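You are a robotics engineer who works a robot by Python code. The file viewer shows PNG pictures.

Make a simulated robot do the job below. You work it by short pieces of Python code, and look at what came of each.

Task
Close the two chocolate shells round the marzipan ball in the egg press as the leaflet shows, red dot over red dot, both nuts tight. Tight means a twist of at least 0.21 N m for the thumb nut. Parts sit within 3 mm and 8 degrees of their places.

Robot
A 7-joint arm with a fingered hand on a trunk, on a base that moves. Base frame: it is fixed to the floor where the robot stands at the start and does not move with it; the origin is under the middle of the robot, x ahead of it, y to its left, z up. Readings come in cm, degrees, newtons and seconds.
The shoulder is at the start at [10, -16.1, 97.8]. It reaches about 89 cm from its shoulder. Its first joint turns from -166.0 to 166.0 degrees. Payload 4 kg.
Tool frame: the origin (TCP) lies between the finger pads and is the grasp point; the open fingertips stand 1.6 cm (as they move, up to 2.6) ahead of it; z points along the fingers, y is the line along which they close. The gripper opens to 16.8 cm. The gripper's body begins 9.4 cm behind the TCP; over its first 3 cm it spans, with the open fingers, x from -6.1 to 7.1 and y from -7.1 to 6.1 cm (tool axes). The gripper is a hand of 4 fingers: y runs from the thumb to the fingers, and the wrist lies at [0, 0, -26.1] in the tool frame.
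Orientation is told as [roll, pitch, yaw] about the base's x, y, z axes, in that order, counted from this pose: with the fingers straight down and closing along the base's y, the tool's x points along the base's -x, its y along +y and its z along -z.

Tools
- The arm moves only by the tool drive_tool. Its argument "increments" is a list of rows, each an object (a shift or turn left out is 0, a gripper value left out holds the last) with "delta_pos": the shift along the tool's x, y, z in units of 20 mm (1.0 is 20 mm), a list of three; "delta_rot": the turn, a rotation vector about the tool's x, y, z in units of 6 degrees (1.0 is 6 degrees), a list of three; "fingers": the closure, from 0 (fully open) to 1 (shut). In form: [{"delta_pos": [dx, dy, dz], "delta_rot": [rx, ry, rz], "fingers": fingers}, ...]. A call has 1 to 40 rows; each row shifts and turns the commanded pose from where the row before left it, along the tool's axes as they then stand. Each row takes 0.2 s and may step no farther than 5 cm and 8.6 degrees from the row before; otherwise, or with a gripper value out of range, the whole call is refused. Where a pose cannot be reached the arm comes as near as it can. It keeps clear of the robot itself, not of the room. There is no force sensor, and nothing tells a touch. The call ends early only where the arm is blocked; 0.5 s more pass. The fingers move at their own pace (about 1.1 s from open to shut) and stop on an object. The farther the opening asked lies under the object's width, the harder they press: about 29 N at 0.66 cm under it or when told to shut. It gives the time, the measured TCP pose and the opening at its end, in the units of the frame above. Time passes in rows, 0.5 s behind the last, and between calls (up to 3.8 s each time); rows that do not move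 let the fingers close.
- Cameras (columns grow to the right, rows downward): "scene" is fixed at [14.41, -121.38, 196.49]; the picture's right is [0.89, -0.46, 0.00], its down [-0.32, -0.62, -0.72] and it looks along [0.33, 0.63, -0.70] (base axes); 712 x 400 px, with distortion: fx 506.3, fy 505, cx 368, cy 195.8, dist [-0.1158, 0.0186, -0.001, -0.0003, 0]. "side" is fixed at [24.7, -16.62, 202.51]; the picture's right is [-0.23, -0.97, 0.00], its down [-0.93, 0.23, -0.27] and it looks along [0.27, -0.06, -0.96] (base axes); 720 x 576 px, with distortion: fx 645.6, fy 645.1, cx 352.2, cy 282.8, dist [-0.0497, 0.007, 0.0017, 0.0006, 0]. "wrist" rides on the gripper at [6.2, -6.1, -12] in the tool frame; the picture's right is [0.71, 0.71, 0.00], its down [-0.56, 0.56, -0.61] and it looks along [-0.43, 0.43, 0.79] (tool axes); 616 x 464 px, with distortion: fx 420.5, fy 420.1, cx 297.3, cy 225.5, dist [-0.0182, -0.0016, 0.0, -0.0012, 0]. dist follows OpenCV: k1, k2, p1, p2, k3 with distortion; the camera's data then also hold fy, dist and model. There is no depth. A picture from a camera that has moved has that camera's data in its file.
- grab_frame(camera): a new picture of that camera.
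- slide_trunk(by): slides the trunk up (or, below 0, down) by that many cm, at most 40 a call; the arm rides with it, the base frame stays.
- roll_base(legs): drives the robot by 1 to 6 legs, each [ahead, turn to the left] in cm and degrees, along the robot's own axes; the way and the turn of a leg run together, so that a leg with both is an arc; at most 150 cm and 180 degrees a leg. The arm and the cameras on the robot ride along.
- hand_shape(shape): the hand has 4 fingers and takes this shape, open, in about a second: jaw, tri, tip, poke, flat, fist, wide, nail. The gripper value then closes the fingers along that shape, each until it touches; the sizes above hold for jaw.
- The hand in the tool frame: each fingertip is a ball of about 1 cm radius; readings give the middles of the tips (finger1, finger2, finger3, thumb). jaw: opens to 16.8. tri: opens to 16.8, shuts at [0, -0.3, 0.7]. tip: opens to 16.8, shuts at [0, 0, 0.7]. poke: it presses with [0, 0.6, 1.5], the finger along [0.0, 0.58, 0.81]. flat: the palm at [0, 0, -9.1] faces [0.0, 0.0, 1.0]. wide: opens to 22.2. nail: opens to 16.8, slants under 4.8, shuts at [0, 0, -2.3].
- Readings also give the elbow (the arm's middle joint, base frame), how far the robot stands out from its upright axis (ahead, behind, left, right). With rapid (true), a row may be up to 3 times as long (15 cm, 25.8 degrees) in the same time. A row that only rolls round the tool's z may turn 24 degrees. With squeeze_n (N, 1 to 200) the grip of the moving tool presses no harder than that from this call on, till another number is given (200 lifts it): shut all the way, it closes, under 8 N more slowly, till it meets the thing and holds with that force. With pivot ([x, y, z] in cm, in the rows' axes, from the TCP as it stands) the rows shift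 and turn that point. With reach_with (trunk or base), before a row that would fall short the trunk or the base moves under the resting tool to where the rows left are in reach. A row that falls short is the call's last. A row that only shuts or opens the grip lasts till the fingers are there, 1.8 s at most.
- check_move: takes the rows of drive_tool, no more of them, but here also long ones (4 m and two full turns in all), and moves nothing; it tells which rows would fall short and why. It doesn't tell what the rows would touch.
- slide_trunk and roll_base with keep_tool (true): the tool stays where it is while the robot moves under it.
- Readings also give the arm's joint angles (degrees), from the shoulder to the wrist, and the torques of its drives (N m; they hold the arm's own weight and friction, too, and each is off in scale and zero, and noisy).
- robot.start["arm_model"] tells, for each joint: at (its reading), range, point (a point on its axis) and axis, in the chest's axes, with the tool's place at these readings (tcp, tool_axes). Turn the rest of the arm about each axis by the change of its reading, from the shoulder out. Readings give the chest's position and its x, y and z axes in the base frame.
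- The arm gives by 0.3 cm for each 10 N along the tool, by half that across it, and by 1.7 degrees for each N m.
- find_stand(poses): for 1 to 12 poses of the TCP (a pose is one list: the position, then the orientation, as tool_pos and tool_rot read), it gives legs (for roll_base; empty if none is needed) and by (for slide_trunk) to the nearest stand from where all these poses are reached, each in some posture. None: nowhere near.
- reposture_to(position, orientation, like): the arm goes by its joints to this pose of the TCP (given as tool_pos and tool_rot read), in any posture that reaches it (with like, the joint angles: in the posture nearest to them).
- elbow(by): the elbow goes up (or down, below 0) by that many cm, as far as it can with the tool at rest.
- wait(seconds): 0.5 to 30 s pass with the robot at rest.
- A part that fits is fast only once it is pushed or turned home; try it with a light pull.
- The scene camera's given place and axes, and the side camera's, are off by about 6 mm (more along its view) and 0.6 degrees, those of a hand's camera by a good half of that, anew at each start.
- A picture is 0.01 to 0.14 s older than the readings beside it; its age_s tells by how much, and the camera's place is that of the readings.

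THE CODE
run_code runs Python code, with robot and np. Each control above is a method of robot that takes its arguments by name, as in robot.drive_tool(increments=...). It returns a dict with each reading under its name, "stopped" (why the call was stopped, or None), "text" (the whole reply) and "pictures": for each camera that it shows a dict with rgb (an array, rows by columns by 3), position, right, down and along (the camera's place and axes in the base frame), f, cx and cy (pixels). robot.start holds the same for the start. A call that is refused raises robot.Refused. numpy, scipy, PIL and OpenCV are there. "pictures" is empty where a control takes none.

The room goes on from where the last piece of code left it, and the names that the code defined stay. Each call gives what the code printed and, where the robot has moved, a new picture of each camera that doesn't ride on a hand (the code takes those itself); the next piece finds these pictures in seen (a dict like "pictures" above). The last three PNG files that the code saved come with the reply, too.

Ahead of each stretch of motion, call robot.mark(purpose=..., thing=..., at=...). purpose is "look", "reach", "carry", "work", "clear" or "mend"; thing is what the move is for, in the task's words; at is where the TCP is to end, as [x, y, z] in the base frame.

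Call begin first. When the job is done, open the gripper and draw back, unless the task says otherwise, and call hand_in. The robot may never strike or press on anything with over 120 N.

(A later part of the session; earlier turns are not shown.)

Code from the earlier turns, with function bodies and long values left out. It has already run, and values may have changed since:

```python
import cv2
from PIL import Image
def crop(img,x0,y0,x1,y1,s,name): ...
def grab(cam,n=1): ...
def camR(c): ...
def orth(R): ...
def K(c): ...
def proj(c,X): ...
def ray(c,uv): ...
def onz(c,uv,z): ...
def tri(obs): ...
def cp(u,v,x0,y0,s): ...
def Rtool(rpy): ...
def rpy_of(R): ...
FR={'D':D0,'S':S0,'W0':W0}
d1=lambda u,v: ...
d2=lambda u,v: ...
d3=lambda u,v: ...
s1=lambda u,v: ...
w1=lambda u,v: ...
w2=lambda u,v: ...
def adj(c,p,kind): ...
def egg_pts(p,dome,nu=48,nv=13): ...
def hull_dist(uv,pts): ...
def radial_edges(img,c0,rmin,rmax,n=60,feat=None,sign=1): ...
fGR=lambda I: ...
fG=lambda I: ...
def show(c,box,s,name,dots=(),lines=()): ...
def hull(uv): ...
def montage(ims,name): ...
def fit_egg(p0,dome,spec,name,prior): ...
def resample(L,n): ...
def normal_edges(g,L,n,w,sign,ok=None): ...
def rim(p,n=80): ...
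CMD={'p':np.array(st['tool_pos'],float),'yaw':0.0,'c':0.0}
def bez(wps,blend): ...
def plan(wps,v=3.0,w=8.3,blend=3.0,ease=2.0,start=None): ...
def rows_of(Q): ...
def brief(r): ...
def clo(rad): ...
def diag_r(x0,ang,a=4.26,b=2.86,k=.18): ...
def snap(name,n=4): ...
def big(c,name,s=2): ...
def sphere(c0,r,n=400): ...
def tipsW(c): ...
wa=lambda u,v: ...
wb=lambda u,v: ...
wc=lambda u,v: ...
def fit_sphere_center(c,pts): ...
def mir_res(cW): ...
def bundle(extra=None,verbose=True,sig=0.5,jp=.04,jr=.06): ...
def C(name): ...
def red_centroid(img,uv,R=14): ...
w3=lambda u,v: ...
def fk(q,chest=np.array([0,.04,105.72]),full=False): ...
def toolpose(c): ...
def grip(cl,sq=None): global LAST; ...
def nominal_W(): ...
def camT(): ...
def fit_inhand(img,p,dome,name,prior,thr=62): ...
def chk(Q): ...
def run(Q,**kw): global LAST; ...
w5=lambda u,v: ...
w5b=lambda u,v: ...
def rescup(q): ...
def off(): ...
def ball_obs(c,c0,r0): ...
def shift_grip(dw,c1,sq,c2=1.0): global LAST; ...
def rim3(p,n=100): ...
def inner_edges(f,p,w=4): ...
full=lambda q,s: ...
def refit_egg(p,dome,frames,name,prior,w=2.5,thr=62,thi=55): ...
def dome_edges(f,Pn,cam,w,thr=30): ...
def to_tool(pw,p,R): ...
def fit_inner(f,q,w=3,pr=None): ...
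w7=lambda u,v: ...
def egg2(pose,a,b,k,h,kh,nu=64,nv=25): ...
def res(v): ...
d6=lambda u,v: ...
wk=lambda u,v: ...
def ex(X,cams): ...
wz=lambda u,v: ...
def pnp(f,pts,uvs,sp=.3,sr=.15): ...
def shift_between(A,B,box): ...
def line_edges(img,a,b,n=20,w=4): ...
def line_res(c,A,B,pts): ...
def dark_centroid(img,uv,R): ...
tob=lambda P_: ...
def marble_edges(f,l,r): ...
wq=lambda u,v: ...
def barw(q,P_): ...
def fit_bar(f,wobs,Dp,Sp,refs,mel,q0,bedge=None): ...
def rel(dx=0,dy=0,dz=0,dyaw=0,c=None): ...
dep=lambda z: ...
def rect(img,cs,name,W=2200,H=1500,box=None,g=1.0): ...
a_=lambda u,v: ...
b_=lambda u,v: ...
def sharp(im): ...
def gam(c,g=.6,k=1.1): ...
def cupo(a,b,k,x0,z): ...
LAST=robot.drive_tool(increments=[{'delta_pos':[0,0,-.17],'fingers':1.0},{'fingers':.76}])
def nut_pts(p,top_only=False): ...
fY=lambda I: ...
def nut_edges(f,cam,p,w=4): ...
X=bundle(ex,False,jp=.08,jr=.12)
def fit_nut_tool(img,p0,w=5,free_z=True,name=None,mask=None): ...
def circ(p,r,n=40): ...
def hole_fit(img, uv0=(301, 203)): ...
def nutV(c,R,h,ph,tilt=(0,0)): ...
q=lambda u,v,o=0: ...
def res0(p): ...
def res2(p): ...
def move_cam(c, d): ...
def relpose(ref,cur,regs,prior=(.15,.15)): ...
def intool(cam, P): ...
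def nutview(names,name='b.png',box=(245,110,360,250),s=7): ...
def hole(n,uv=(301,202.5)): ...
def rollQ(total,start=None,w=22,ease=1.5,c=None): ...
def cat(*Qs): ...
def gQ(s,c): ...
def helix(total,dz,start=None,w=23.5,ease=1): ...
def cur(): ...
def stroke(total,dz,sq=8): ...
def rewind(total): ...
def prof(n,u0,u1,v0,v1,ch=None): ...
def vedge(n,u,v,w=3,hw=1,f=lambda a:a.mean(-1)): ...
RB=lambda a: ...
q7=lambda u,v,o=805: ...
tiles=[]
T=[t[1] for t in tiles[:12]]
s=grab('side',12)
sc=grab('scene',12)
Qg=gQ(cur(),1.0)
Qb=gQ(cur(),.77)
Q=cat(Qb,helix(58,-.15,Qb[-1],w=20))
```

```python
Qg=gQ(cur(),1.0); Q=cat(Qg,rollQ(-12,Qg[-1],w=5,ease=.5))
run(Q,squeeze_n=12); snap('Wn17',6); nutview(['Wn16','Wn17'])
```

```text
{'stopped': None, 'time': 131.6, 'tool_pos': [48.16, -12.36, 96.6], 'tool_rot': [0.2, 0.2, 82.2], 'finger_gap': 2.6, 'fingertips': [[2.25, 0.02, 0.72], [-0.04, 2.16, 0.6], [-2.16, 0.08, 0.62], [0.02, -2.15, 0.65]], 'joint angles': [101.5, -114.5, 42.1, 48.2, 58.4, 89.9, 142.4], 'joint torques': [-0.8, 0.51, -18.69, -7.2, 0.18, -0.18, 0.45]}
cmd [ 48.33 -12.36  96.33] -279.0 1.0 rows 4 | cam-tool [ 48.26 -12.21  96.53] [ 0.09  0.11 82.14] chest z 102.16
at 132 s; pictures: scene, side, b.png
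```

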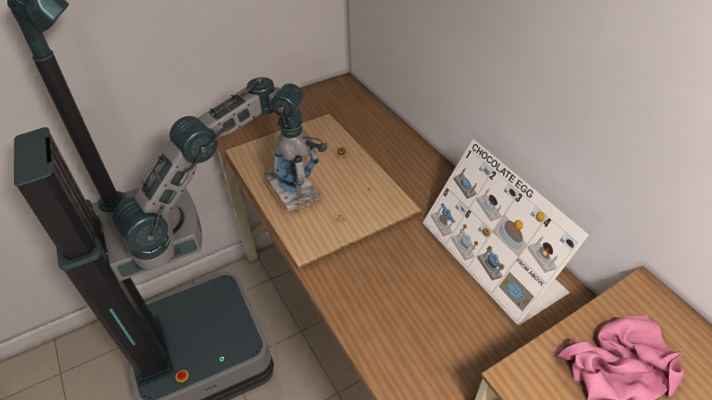

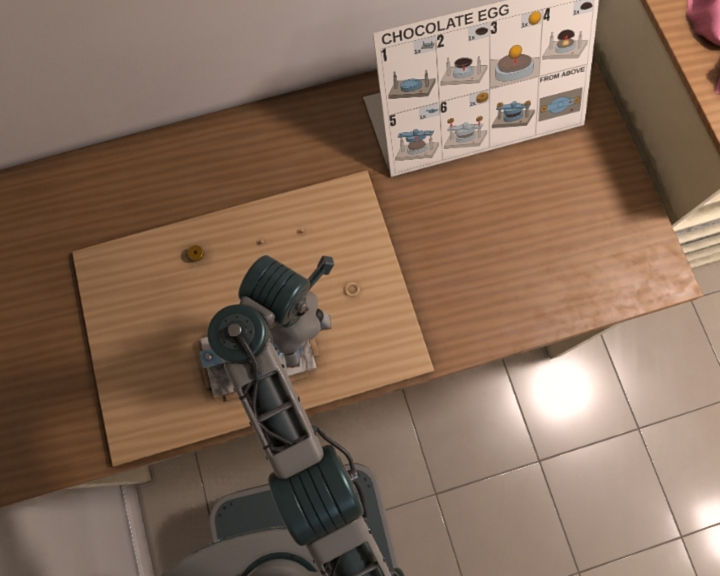

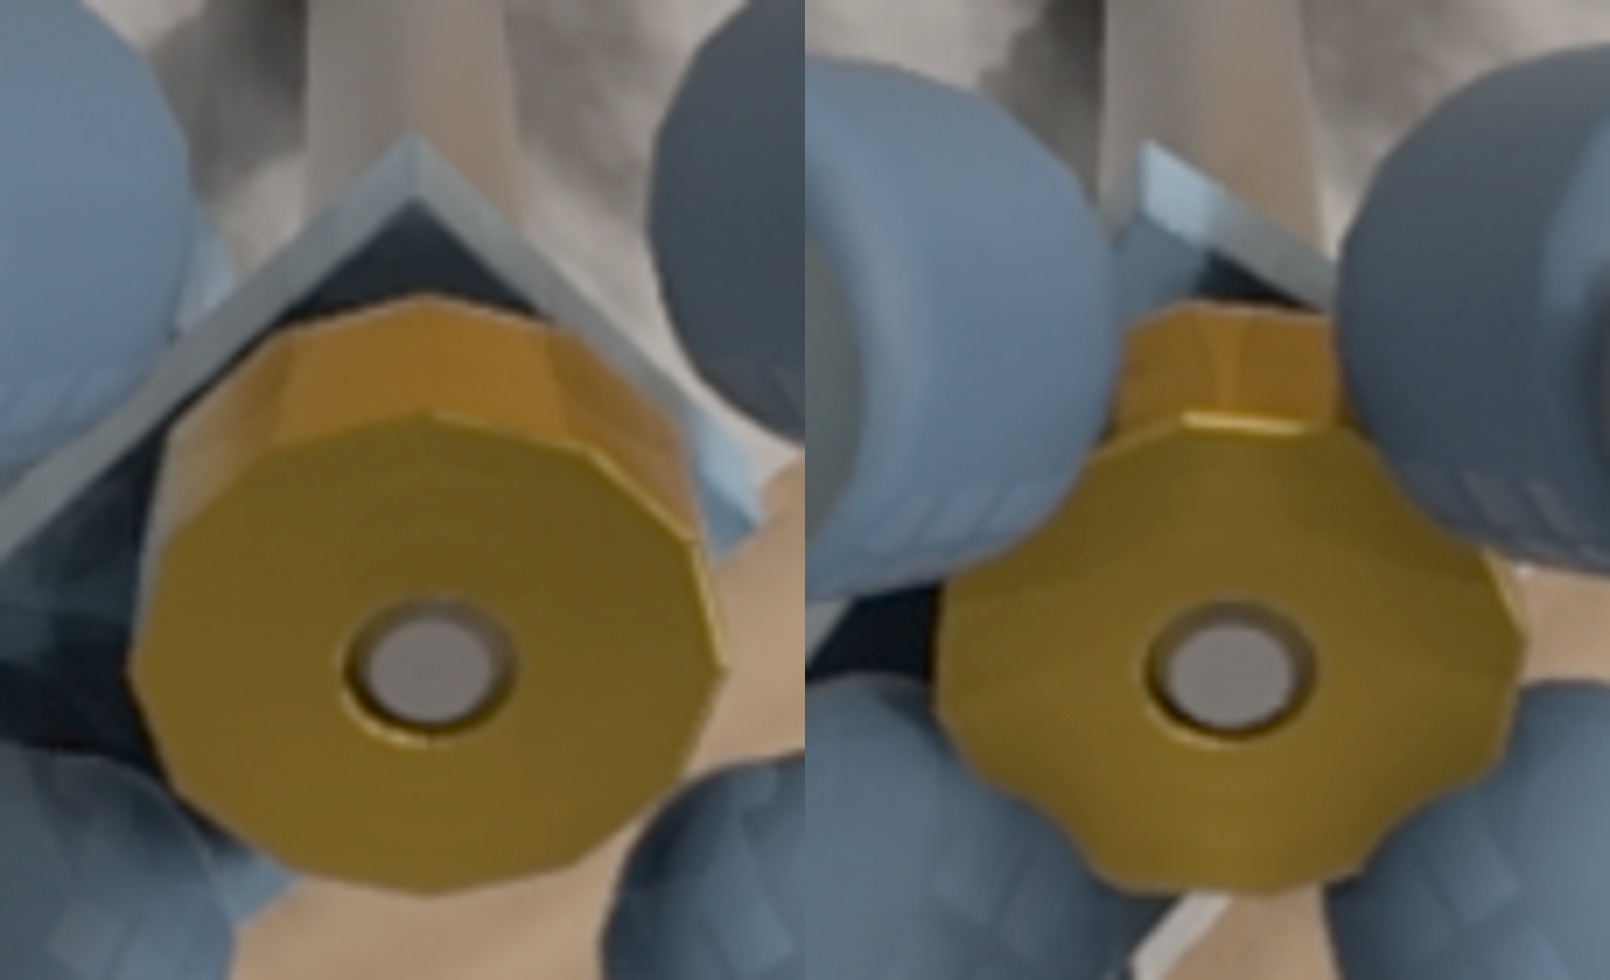

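```python
Qb=gQ(cur(),.72); s=Qb[-1]
N=X['nutL']; print(N)
Q=cat(Qb,plan([[48.4,-12.3,100.6,s[3]+14,.72],[61,-3.4,99.6,-140,.70],[N[0]+.08,N[1],93.5,-68,.70],[N[0]+.08,N[1],90.6,-60,.70]],v=2.6,w=17,blend=2.5,start=s))
print(np.round(Q,1))
if chk(Q):
    robot.mark(purpose='clear',thing='thumb nut',at=[48.4,-12.3,100.6])
    r=run(Qb)
    robot.mark(purpose='reach',thing='thumb nut',at=[float(N[0]),float(N[1]),90.7])
    run(Q[1:]); c=snap('Wm0',6); big(c,'a.png')
```

```text
[69.65  2.81 86.86]
[[  48.3  -12.4   96.3 -279.     1. ]
 [  48.3  -12.4   96.3 -279.     0.7]
 [  48.3  -12.4   96.9 -277.     0.7]
 [  48.4  -12.3   98.8 -270.4    0.7]
 [  49.5  -11.5  100.3 -254.9    0.7]
 [  51.   -10.4  100.4 -238.7    0.7]
 [  52.7   -9.3  100.3 -222.6    0.7]
 [  54.3   -8.1  100.1 -206.4    0.7]
 [  55.9   -7.   100.  -190.2    0.7]
 [  57.6   -5.8   99.9 -174.     0.7]
 [  59.2   -4.7   99.7 -157.9    0.7]
 [  60.9   -3.5   99.3 -141.7    0.7]
 [  62.7   -2.2   98.4 -125.9    0.7]
 [  64.5   -0.9   97.2 -111.4    0.7]
 [  66.2    0.3   96.   -97.     0.7]
 [  68.     1.6   94.7  -82.6    0.7]
 [  69.4    2.5   93.   -68.9    0.7]
 [  69.7    2.8   91.2  -61.7    0.7]
 [  69.7    2.8   90.6  -60.     0.7]]
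18 every row is in reach
{'stopped': None, 'time': 133.1, 'tool_pos': [48.22, -12.23, 96.81], 'tool_rot': [0.1, 0.0, 81.4], 'finger_gap': 4.98, 'fingertips': [[3.31, 0.06, 0.71], [-0.08, 3.3, 0.64], [-3.27, -0.07, 0.52], [0.03, -3.41, 0.64]], 'joint angles': [101.1, -114.2, 41.8, 48.4, 58.7, 89.9, 143.0], 'joint torques': [-0.77, -0.36, -15.83, -5.6, -0.12, -0.12, 0.0]}
cmd [ 48.33 -12.36  96.33] -279.0 0.72 rows 1 | cam-tool [ 48.29 -12.4   96.83] [ 0.1  -0.01 81.47] chest z 102.17
Traceback (most recent call last):
  File "code95", line 9, in <module>
    run(Q[1:]); c=snap('Wm0',6); big(c,'a.png')
    ~~~^^^^^^^
  File "code21", line 11, in run
    r=robot.drive_tool(increments=rows[i:i+40],**kw); LAST=r
Refused: row 3 steps farther than a row can; nothing moved
at 133 s; pictures: scene, side
```

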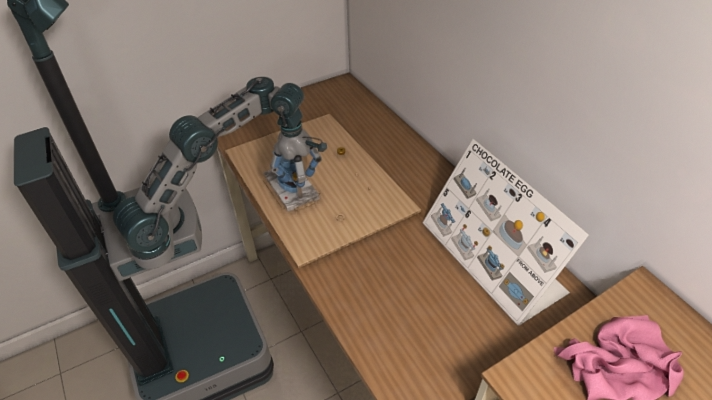

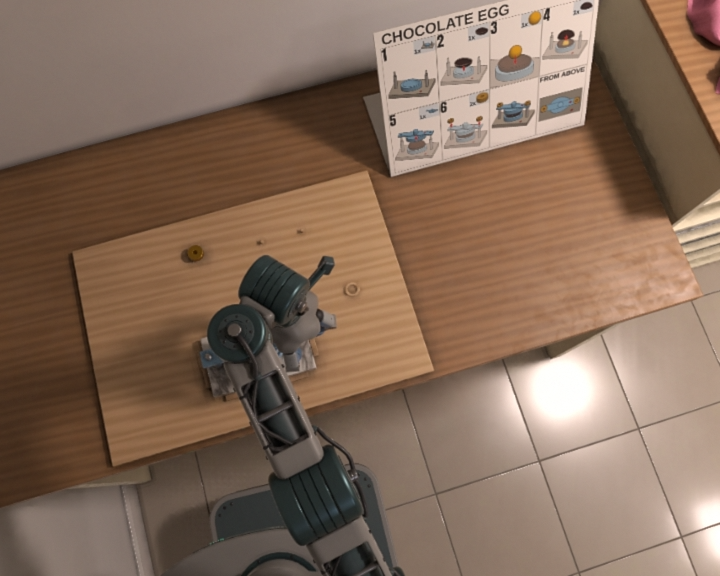

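```python
s=cur()
Q=plan([[48.4,-12.3,100.6,s[3]+16,.72],[61,-3.4,99.6,-178,.70],[N[0]+.08,N[1],93.5,-112,.70],[N[0]+.08,N[1],90.6,-100,.70]],v=2.6,w=8.4,blend=2.5,start=s)
print(np.round(Q[::2],1))
if chk(Q):
    robot.mark(purpose='reach',thing='thumb nut',at=[float(N[0]),float(N[1]),90.7])
    run(Q); c=snap('Wm0',6); big(c,'a.png')
```

```text
[[  48.3  -12.4   96.3 -279.     0.7]
 [  48.4  -12.3   98.5 -270.9    0.7]
 [  49.7  -11.4  100.4 -254.6    0.7]
 [  52.1   -9.7  100.3 -238.3    0.7]
 [  54.5   -8.   100.1 -222.     0.7]
 [  56.9   -6.3   99.9 -205.8    0.7]
 [  59.3   -4.6   99.7 -189.5    0.7]
 [  61.6   -3.    99.  -173.2    0.7]
 [  63.8   -1.4   97.7 -157.     0.7]
 [  65.9    0.1   96.2 -140.7    0.7]
 [  68.1    1.6   94.6 -124.4    0.7]
 [  69.6    2.7   92.4 -108.1    0.7]
 [  69.7    2.8   90.6 -100.     0.7]]
24 every row is in reach
{'stopped': None, 'time': 138.4, 'tool_pos': [69.61, 3.11, 90.85], 'tool_rot': [0.1, 0.2, -99.5], 'finger_gap': 5.16, 'fingertips': [[3.43, 0.03, 0.75], [0.0, 3.48, 0.59], [-3.43, -0.07, 0.58], [0.03, -3.41, 0.64]], 'joint angles': [37.2, -47.4, 58.1, 32.0, -30.9, 89.7, 50.7], 'joint torques': [-0.82, -0.2, -17.67, -6.02, -0.02, -0.13, 0.06]}
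cmd [69.73  2.81 90.6 ] -100.0 0.7 rows 24 | cam-tool [69.43  3.01 90.84] [  0.     0.11 -99.62] chest z 102.64
at 138 s; pictures: scene, side, a.png
```

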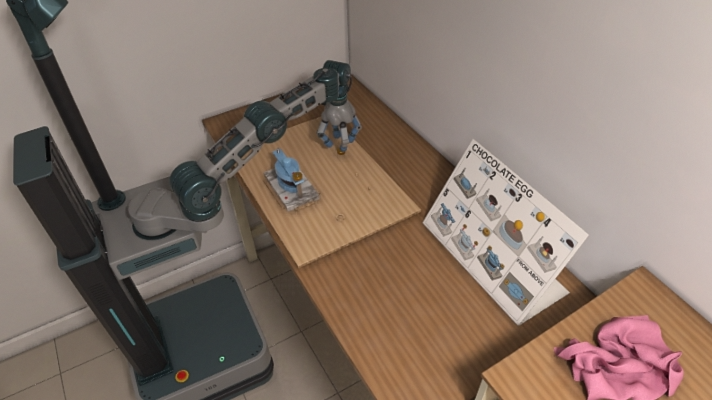

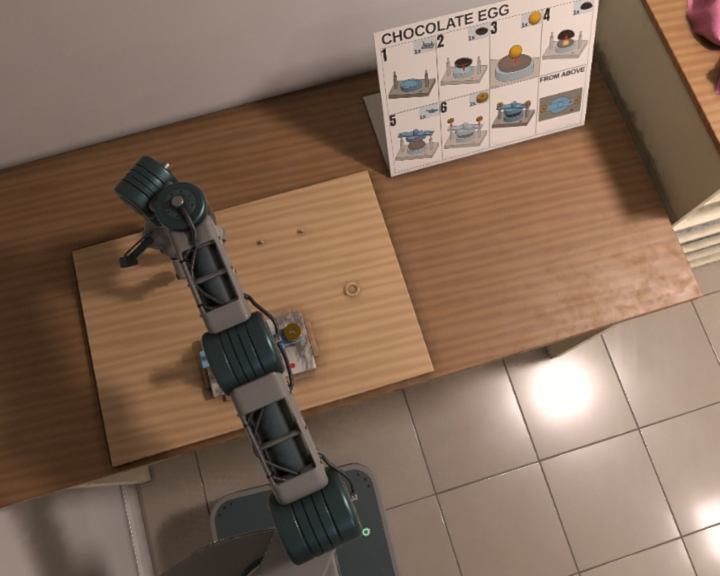

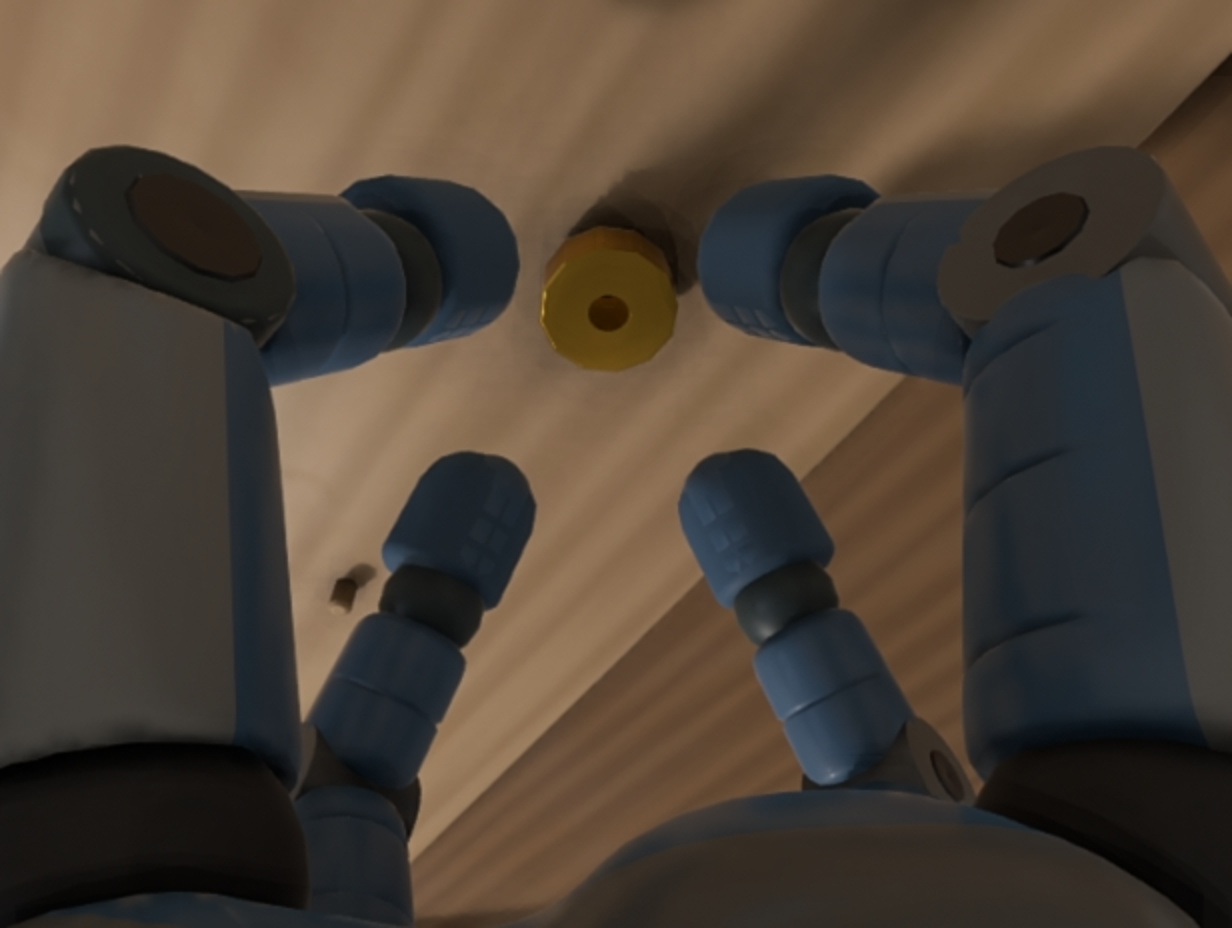

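```python
nutview(['Wm0'],'a.png',(260,105,350,195),12)
print(hole('Wm0',(304,156.3)))
print(fit_nut_tool(FR['Wm0']['rgb'],[-.2,-.2,-4.0,1.43,1.34,28]))
print(onz(C('Wm0'),(304,156.3),86.86))
```

```text
(array([303.76, 156.19]), array([18.02, 20.28]))
[-0.13 -0.25 -3.94  1.43  1.4  23.08]
[[69.63  2.88 86.86]]
at 138 s; pictures: a.png
```

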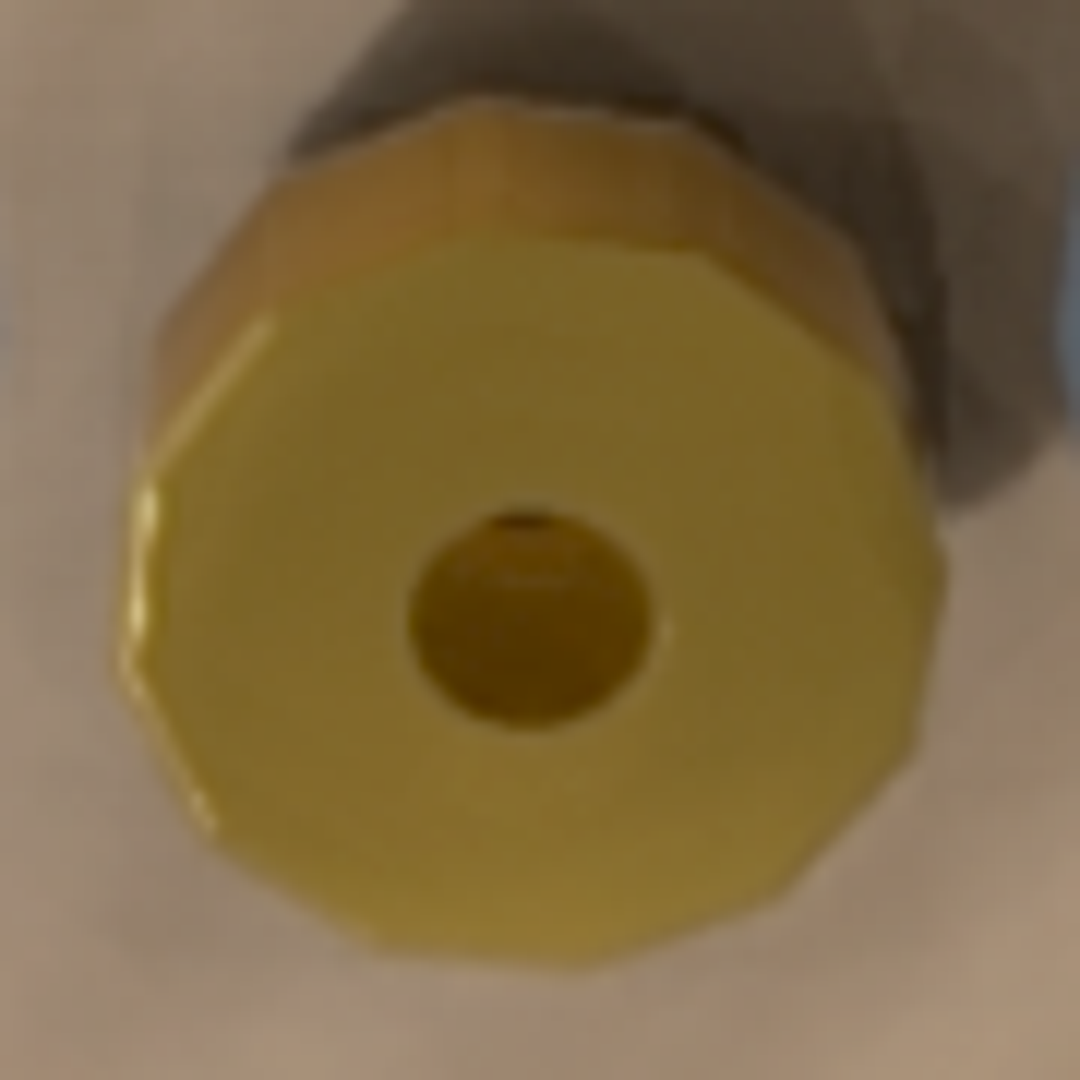

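```python
Q=plan([[69.82,2.70,88.2,-66,.70],[69.82,2.70,86.92,-62.7,.70]],v=.9,w=8.3,blend=1,ease=1.5)
print(np.round(Q,2))
if chk(Q):
    robot.mark(purpose='reach',thing='thumb nut',at=[69.7,2.85,87.05])
    run(Q); c=snap('Wm1',6); big(c,'a.png')
    print(hole('Wm1',(302,200))); print(fit_nut_tool(c['rgb'],[0,0,-.26,1.43,1.41,15]))
```

```text
[[  69.73    2.81   90.6  -100.      0.7 ]
 [  69.74    2.8    90.42  -97.47    0.7 ]
 [  69.76    2.78   89.89  -89.89    0.7 ]
 [  69.78    2.75   89.35  -82.3     0.7 ]
 [  69.8     2.73   88.78  -74.72    0.7 ]
 [  69.81    2.71   88.02  -67.46    0.7 ]
 [  69.82    2.7    87.19  -63.41    0.7 ]
 [  69.82    2.7    86.92  -62.7     0.7 ]]
7 every row is in reach
{'stopped': None, 'time': 140.1, 'tool_pos': [69.57, 2.93, 87.1], 'tool_rot': [0.2, -0.1, -62.2], 'finger_gap': 5.16, 'fingertips': [[3.43, 0.03, 0.75], [0.0, 3.48, 0.59], [-3.43, -0.07, 0.58], [0.03, -3.41, 0.64]], 'joint angles': [37.9, -46.3, 66.9, 22.8, -47.8, 90.0, 28.3], 'joint torques': [-0.22, -0.59, -18.57, -6.01, -0.16, 0.0, 0.05]}
cmd [69.82  2.7  86.92] -62.7 0.7 rows 7 | cam-tool [69.73  2.94 87.11] [  0.16  -0.12 -62.12] chest z 102.64
(array([304.39, 203.11]), array([18.2 , 23.58]))
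[-0.05 -0.24 -0.34  1.43  1.4  14.91]
at 140 s; pictures: scene, side, a.png
```

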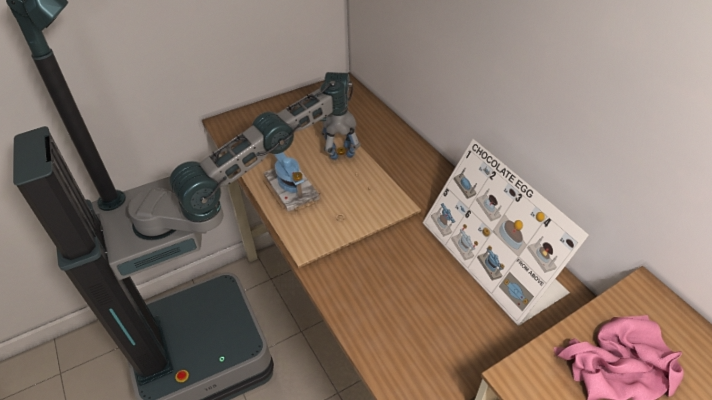

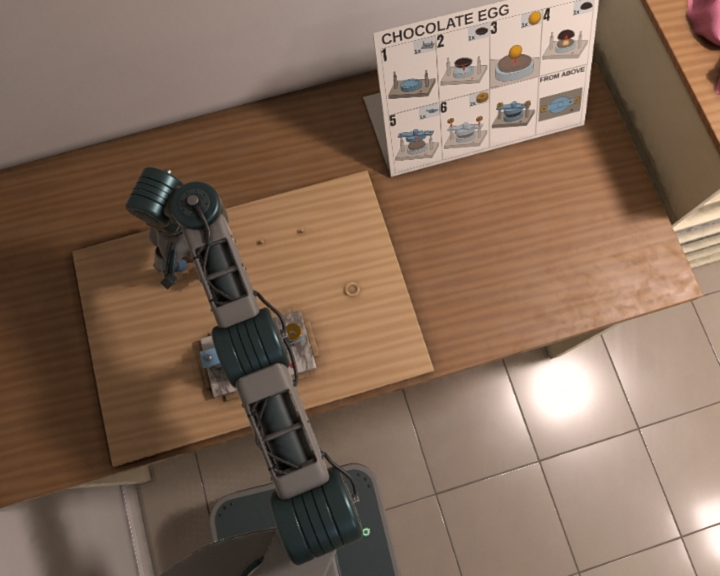

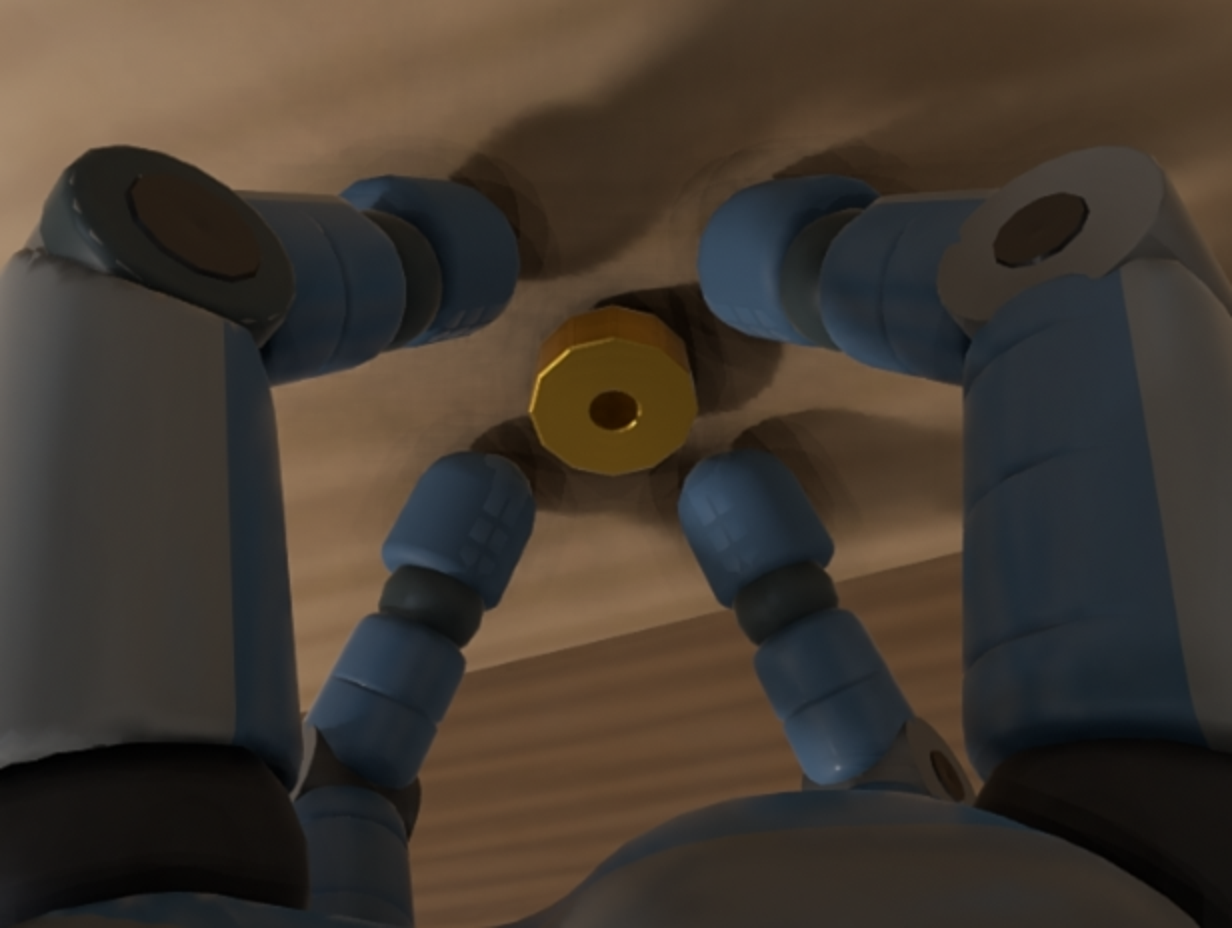

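```python
shift_grip(np.array([.16,.09,-.03]),.77,8)
c=snap('Wm2',6); nutview(['Wm1','Wm2']); print(hole('Wm2',(304,203)),off())
```

```text
{'stopped': None, 'time': 141.8, 'tool_pos': [69.73, 2.83, 87.21], 'tool_rot': [0.2, 0.0, -62.2], 'finger_gap': 2.65, 'fingertips': [[1.96, -0.02, 0.7], [0.02, 2.2, 0.59], [-2.26, 0.03, 0.64], [-0.1, -2.16, 0.63]], 'joint angles': [37.1, -45.5, 66.9, 22.9, -47.3, 90.0, 27.9], 'joint torques': [-0.46, -0.25, -18.54, -6.17, -0.13, -0.04, 0.01]}
(array([300.4 , 203.99]), array([19.56, 24.41])) [ 0.24 -0.03 -0.37 -0.42  0.  ]
at 142 s; pictures: scene, side, b.png
```

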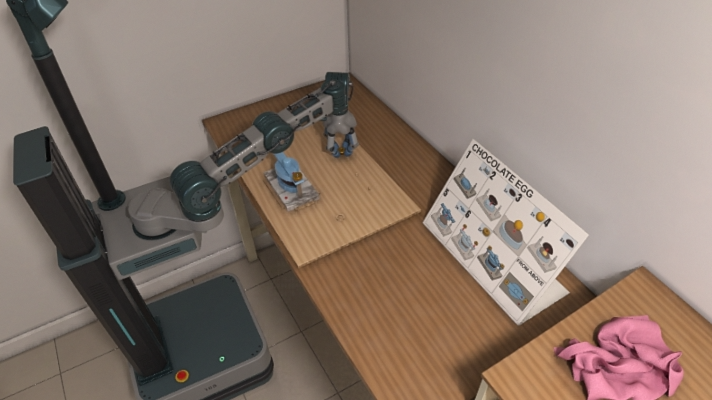

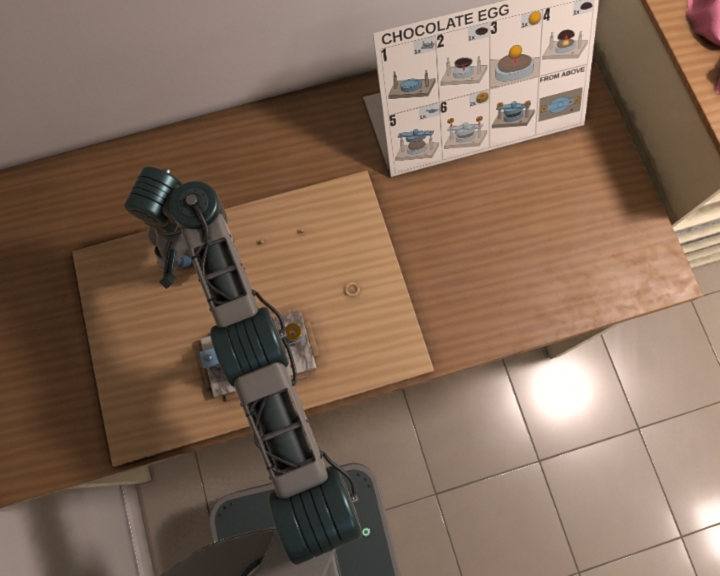

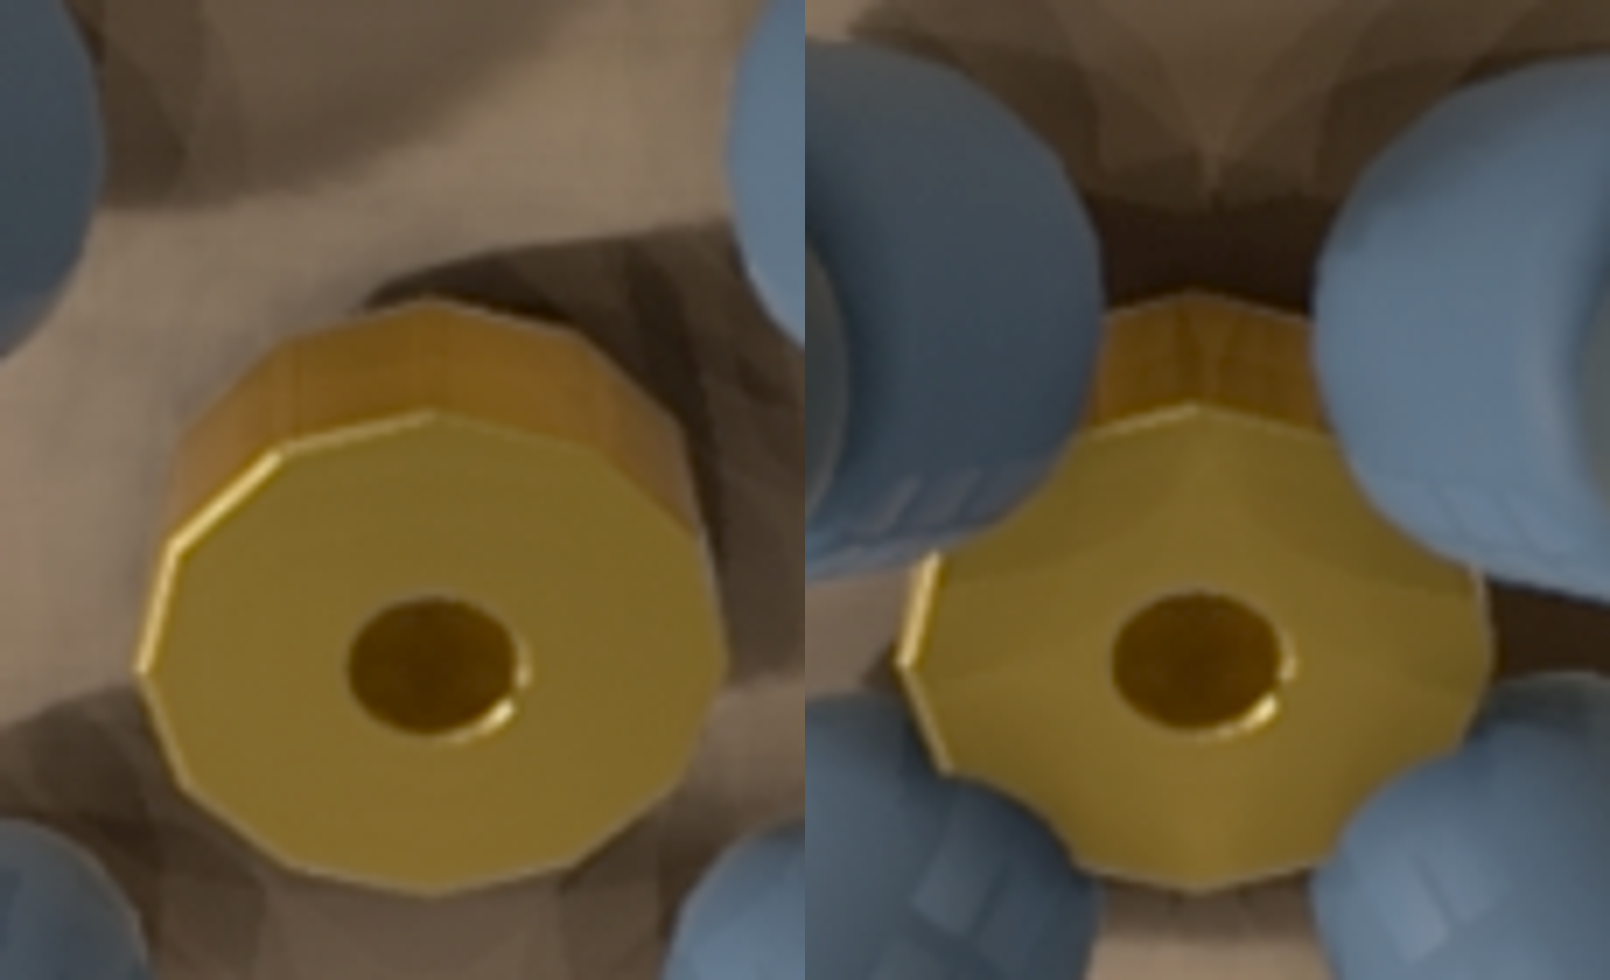

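```python
s=cur()
for yE in(170,160,150):
    Q=plan([[s[0],s[1],90.0,s[3]+3,1],[61,2.6,100.3,s[3]+110,1],[47.6,2.22,100.45,yE,1]],v=2.6,w=8.45,blend=2.5,start=s)
    print(yE,end=' '); ok=chk(Q)
print(np.round(Q[::2],1))
if ok:
    robot.mark(purpose='carry',thing='thumb nut',at=[47.5,2.25,100.6])
    run(Q); c=snap('Wm3',8); big(c,'a.png'); print(LAST['text'].split('\n')[9], hole('Wm3',(300.5,204)))
    Cw=C('Wm3'); P=X['postL']
    g={'rgb':(255*(c['rgb']/255.)**.75).astype(np.uint8)}
    im1=show(g,(270,110,330,180),14,None)
    im2=show(g,(270,110,330,180),14,None,[],[proj(Cw,circ(P,.3)),proj(Cw,circ(P-[0,0,.1],.39)),proj(Cw,circ([P[0],P[1],94.75],.39))])
    Image.fromarray(np.hstack([im1,im2])).save('b.png')
```

```text
170 30 every row is in reach
160 29 every row is in reach
150 28 every row is in reach
[[ 70.    2.8  86.9 -62.7   1. ]
 [ 69.7   2.8  89.4 -57.5   1. ]
 [ 68.4   2.8  91.8 -40.9   1. ]
 [ 67.    2.7  93.4 -24.3   1. ]
 [ 65.6   2.7  95.   -7.7   1. ]
 [ 64.2   2.7  96.6   8.9   1. ]
 [ 62.8   2.6  98.2  25.5   1. ]
 [ 61.3   2.6  99.6  42.1   1. ]
 [ 59.5   2.6 100.2  58.7   1. ]
 [ 57.3   2.5 100.3  75.3   1. ]
 [ 55.2   2.4 100.4  91.9   1. ]
 [ 53.    2.4 100.4 108.5   1. ]
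 [ 50.8   2.3 100.4 125.1   1. ]
 [ 48.7   2.3 100.4 141.7   1. ]
 [ 47.6   2.2 100.4 150.    1. ]]
{'stopped': None, 'time': 148.0, 'tool_pos': [47.46, 2.25, 100.75], 'tool_rot': [0.1, -0.2, 150.5], 'finger_gap': 2.62, 'fingertips': [[1.96, -0.02, 0.7], [0.02, 2.2, 0.59], [-2.26, 0.03, 0.64], [-0.1, -2.16, 0.63]], 'joint angles': [72.4, -88.6, 31.0, 59.1, -72.7, 90.0, -151.6], 'joint torques': [-0.91, 0.05, -14.19, -5.38, -0.12, -0.16, 0.06]}
cmd [ 47.6    2.22 100.45] 150.0 1.0 rows 28 | cam-tool [ 47.26   2.22 100.74] [  0.14  -0.25 150.43] chest z 102.69
joints allow a turn about the tool's z of: [360.0, -30.0] (array([300.19, 203.61]), array([20.42, 24.56]))
at 148 s; pictures: scene, side, a.png, b.png
```

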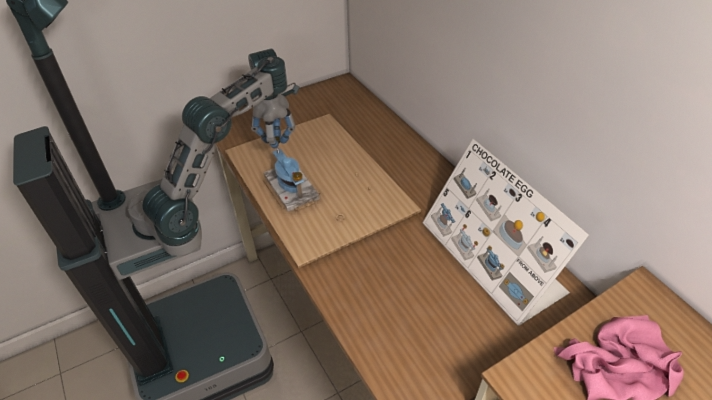

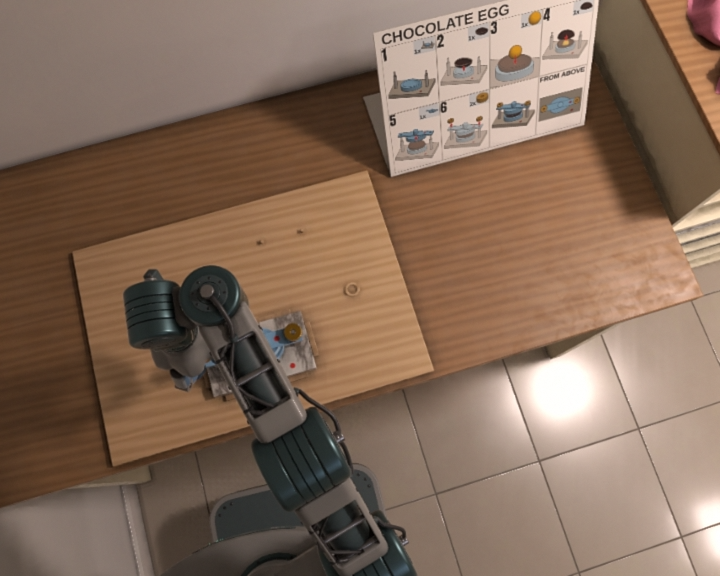

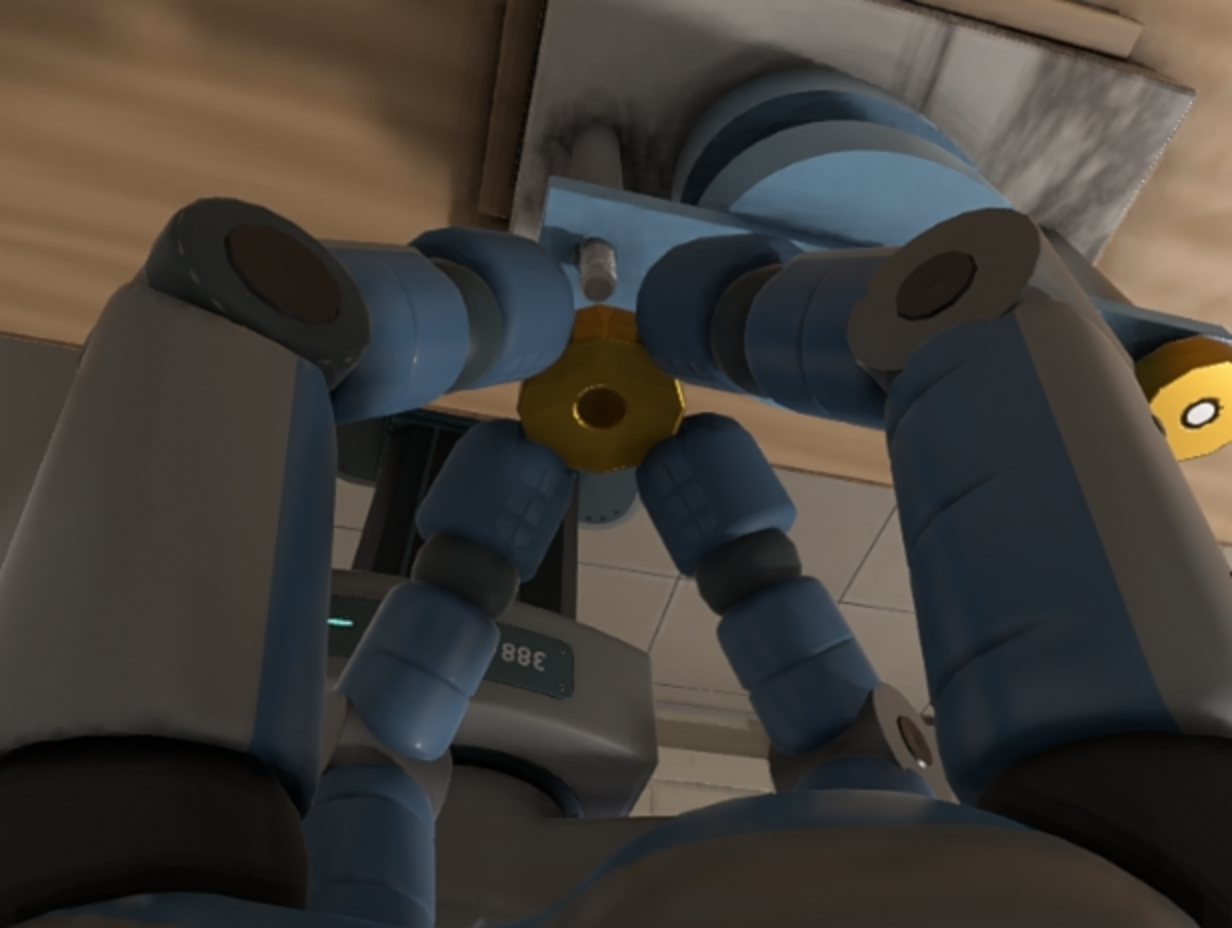

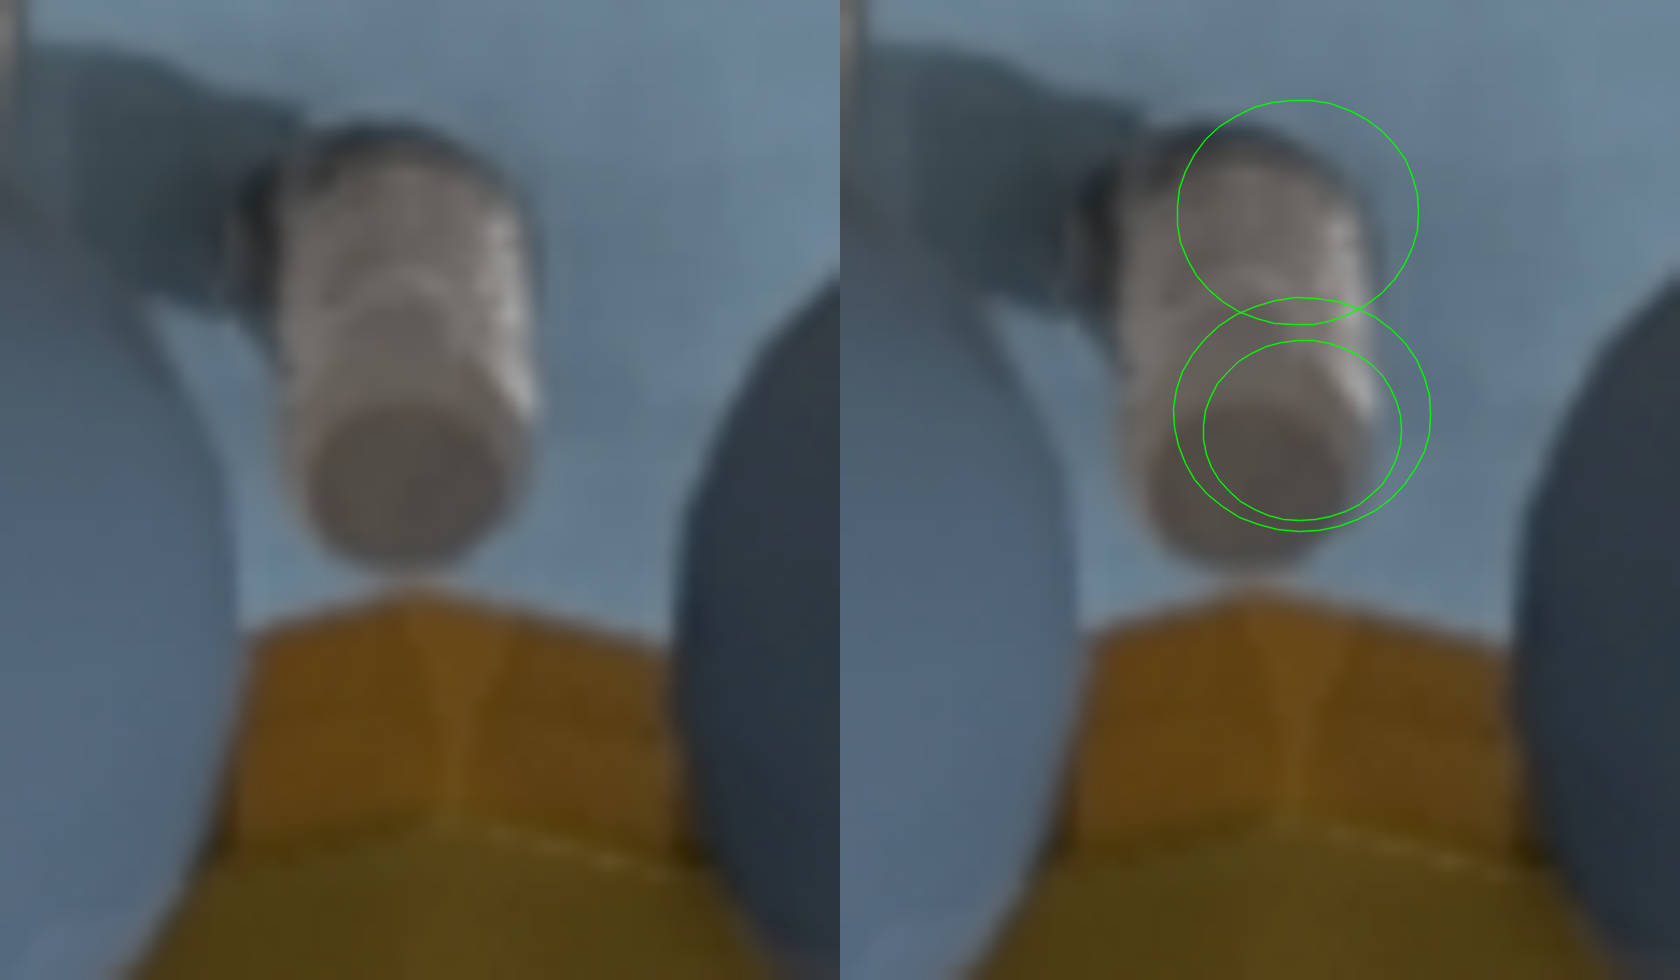

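```python
SL=onz(C('Wm3'),(298.64,144.3),96.3)[0]; t=intool(C('Wm3'),SL); print(SL,t)
GOAL=np.array([-.17,.03])
def corr(t): return Rtool([0,0,CMD['yaw']])@np.r_[t[:2]-GOAL,0]
d=corr(t); print(d)
Q=plan([rel(d[0],d[1],98.6-CMD['p'][2])],v=.8,ease=1)
run(Q); c=snap('Wm4',8)
REGL=[((256,5,345,62),87.15),((440,20,585,100),87.15),((268,86,320,112),94.6)]
c4,dd=relpose('Wm3','Wm4',REGL); t=intool(c4,SL); print(dd,t,corr(t))
g={'rgb':(255*(FR['Wm4']['rgb']/255.)**.7).astype(np.uint8)}
im1=show(g,(265,100,335,175),12,None)
im2=show(g,(265,100,335,175),12,None,[],[proj(c4,circ([SL[0],SL[1],94.75],.39))])
Image.fromarray(np.hstack([im1,im2])).save('b.png')
```

```text
[47.28  2.38 96.3 ] [-0.04 -0.17  4.44]
[0.22 0.1  0.  ]
{'stopped': None, 'time': 149.3, 'tool_pos': [47.66, 2.37, 99.11], 'tool_rot': [0.1, -0.2, 150.4], 'finger_gap': 2.62, 'fingertips': [[1.96, -0.02, 0.7], [0.02, 2.2, 0.59], [-2.26, 0.03, 0.64], [-0.1, -2.16, 0.63]], 'joint angles': [77.6, -94.0, 35.9, 54.3, -71.4, 90.0, -152.6], 'joint torques': [-0.42, -0.76, -14.61, -5.84, -0.19, -0.09, 0.07]}
cmd [47.82  2.32 98.6 ] 150.0 1.0 rows 4 | cam-tool [47.55  2.4  98.92] [  0.07  -0.21 150.36] chest z 102.36
[-0.12 -0.04  0.05  0.   -0.19 -0.16] [-0.14  0.1   2.65] [-0.01 -0.07  0.  ]
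at 149 s; pictures: scene, side, b.png
```

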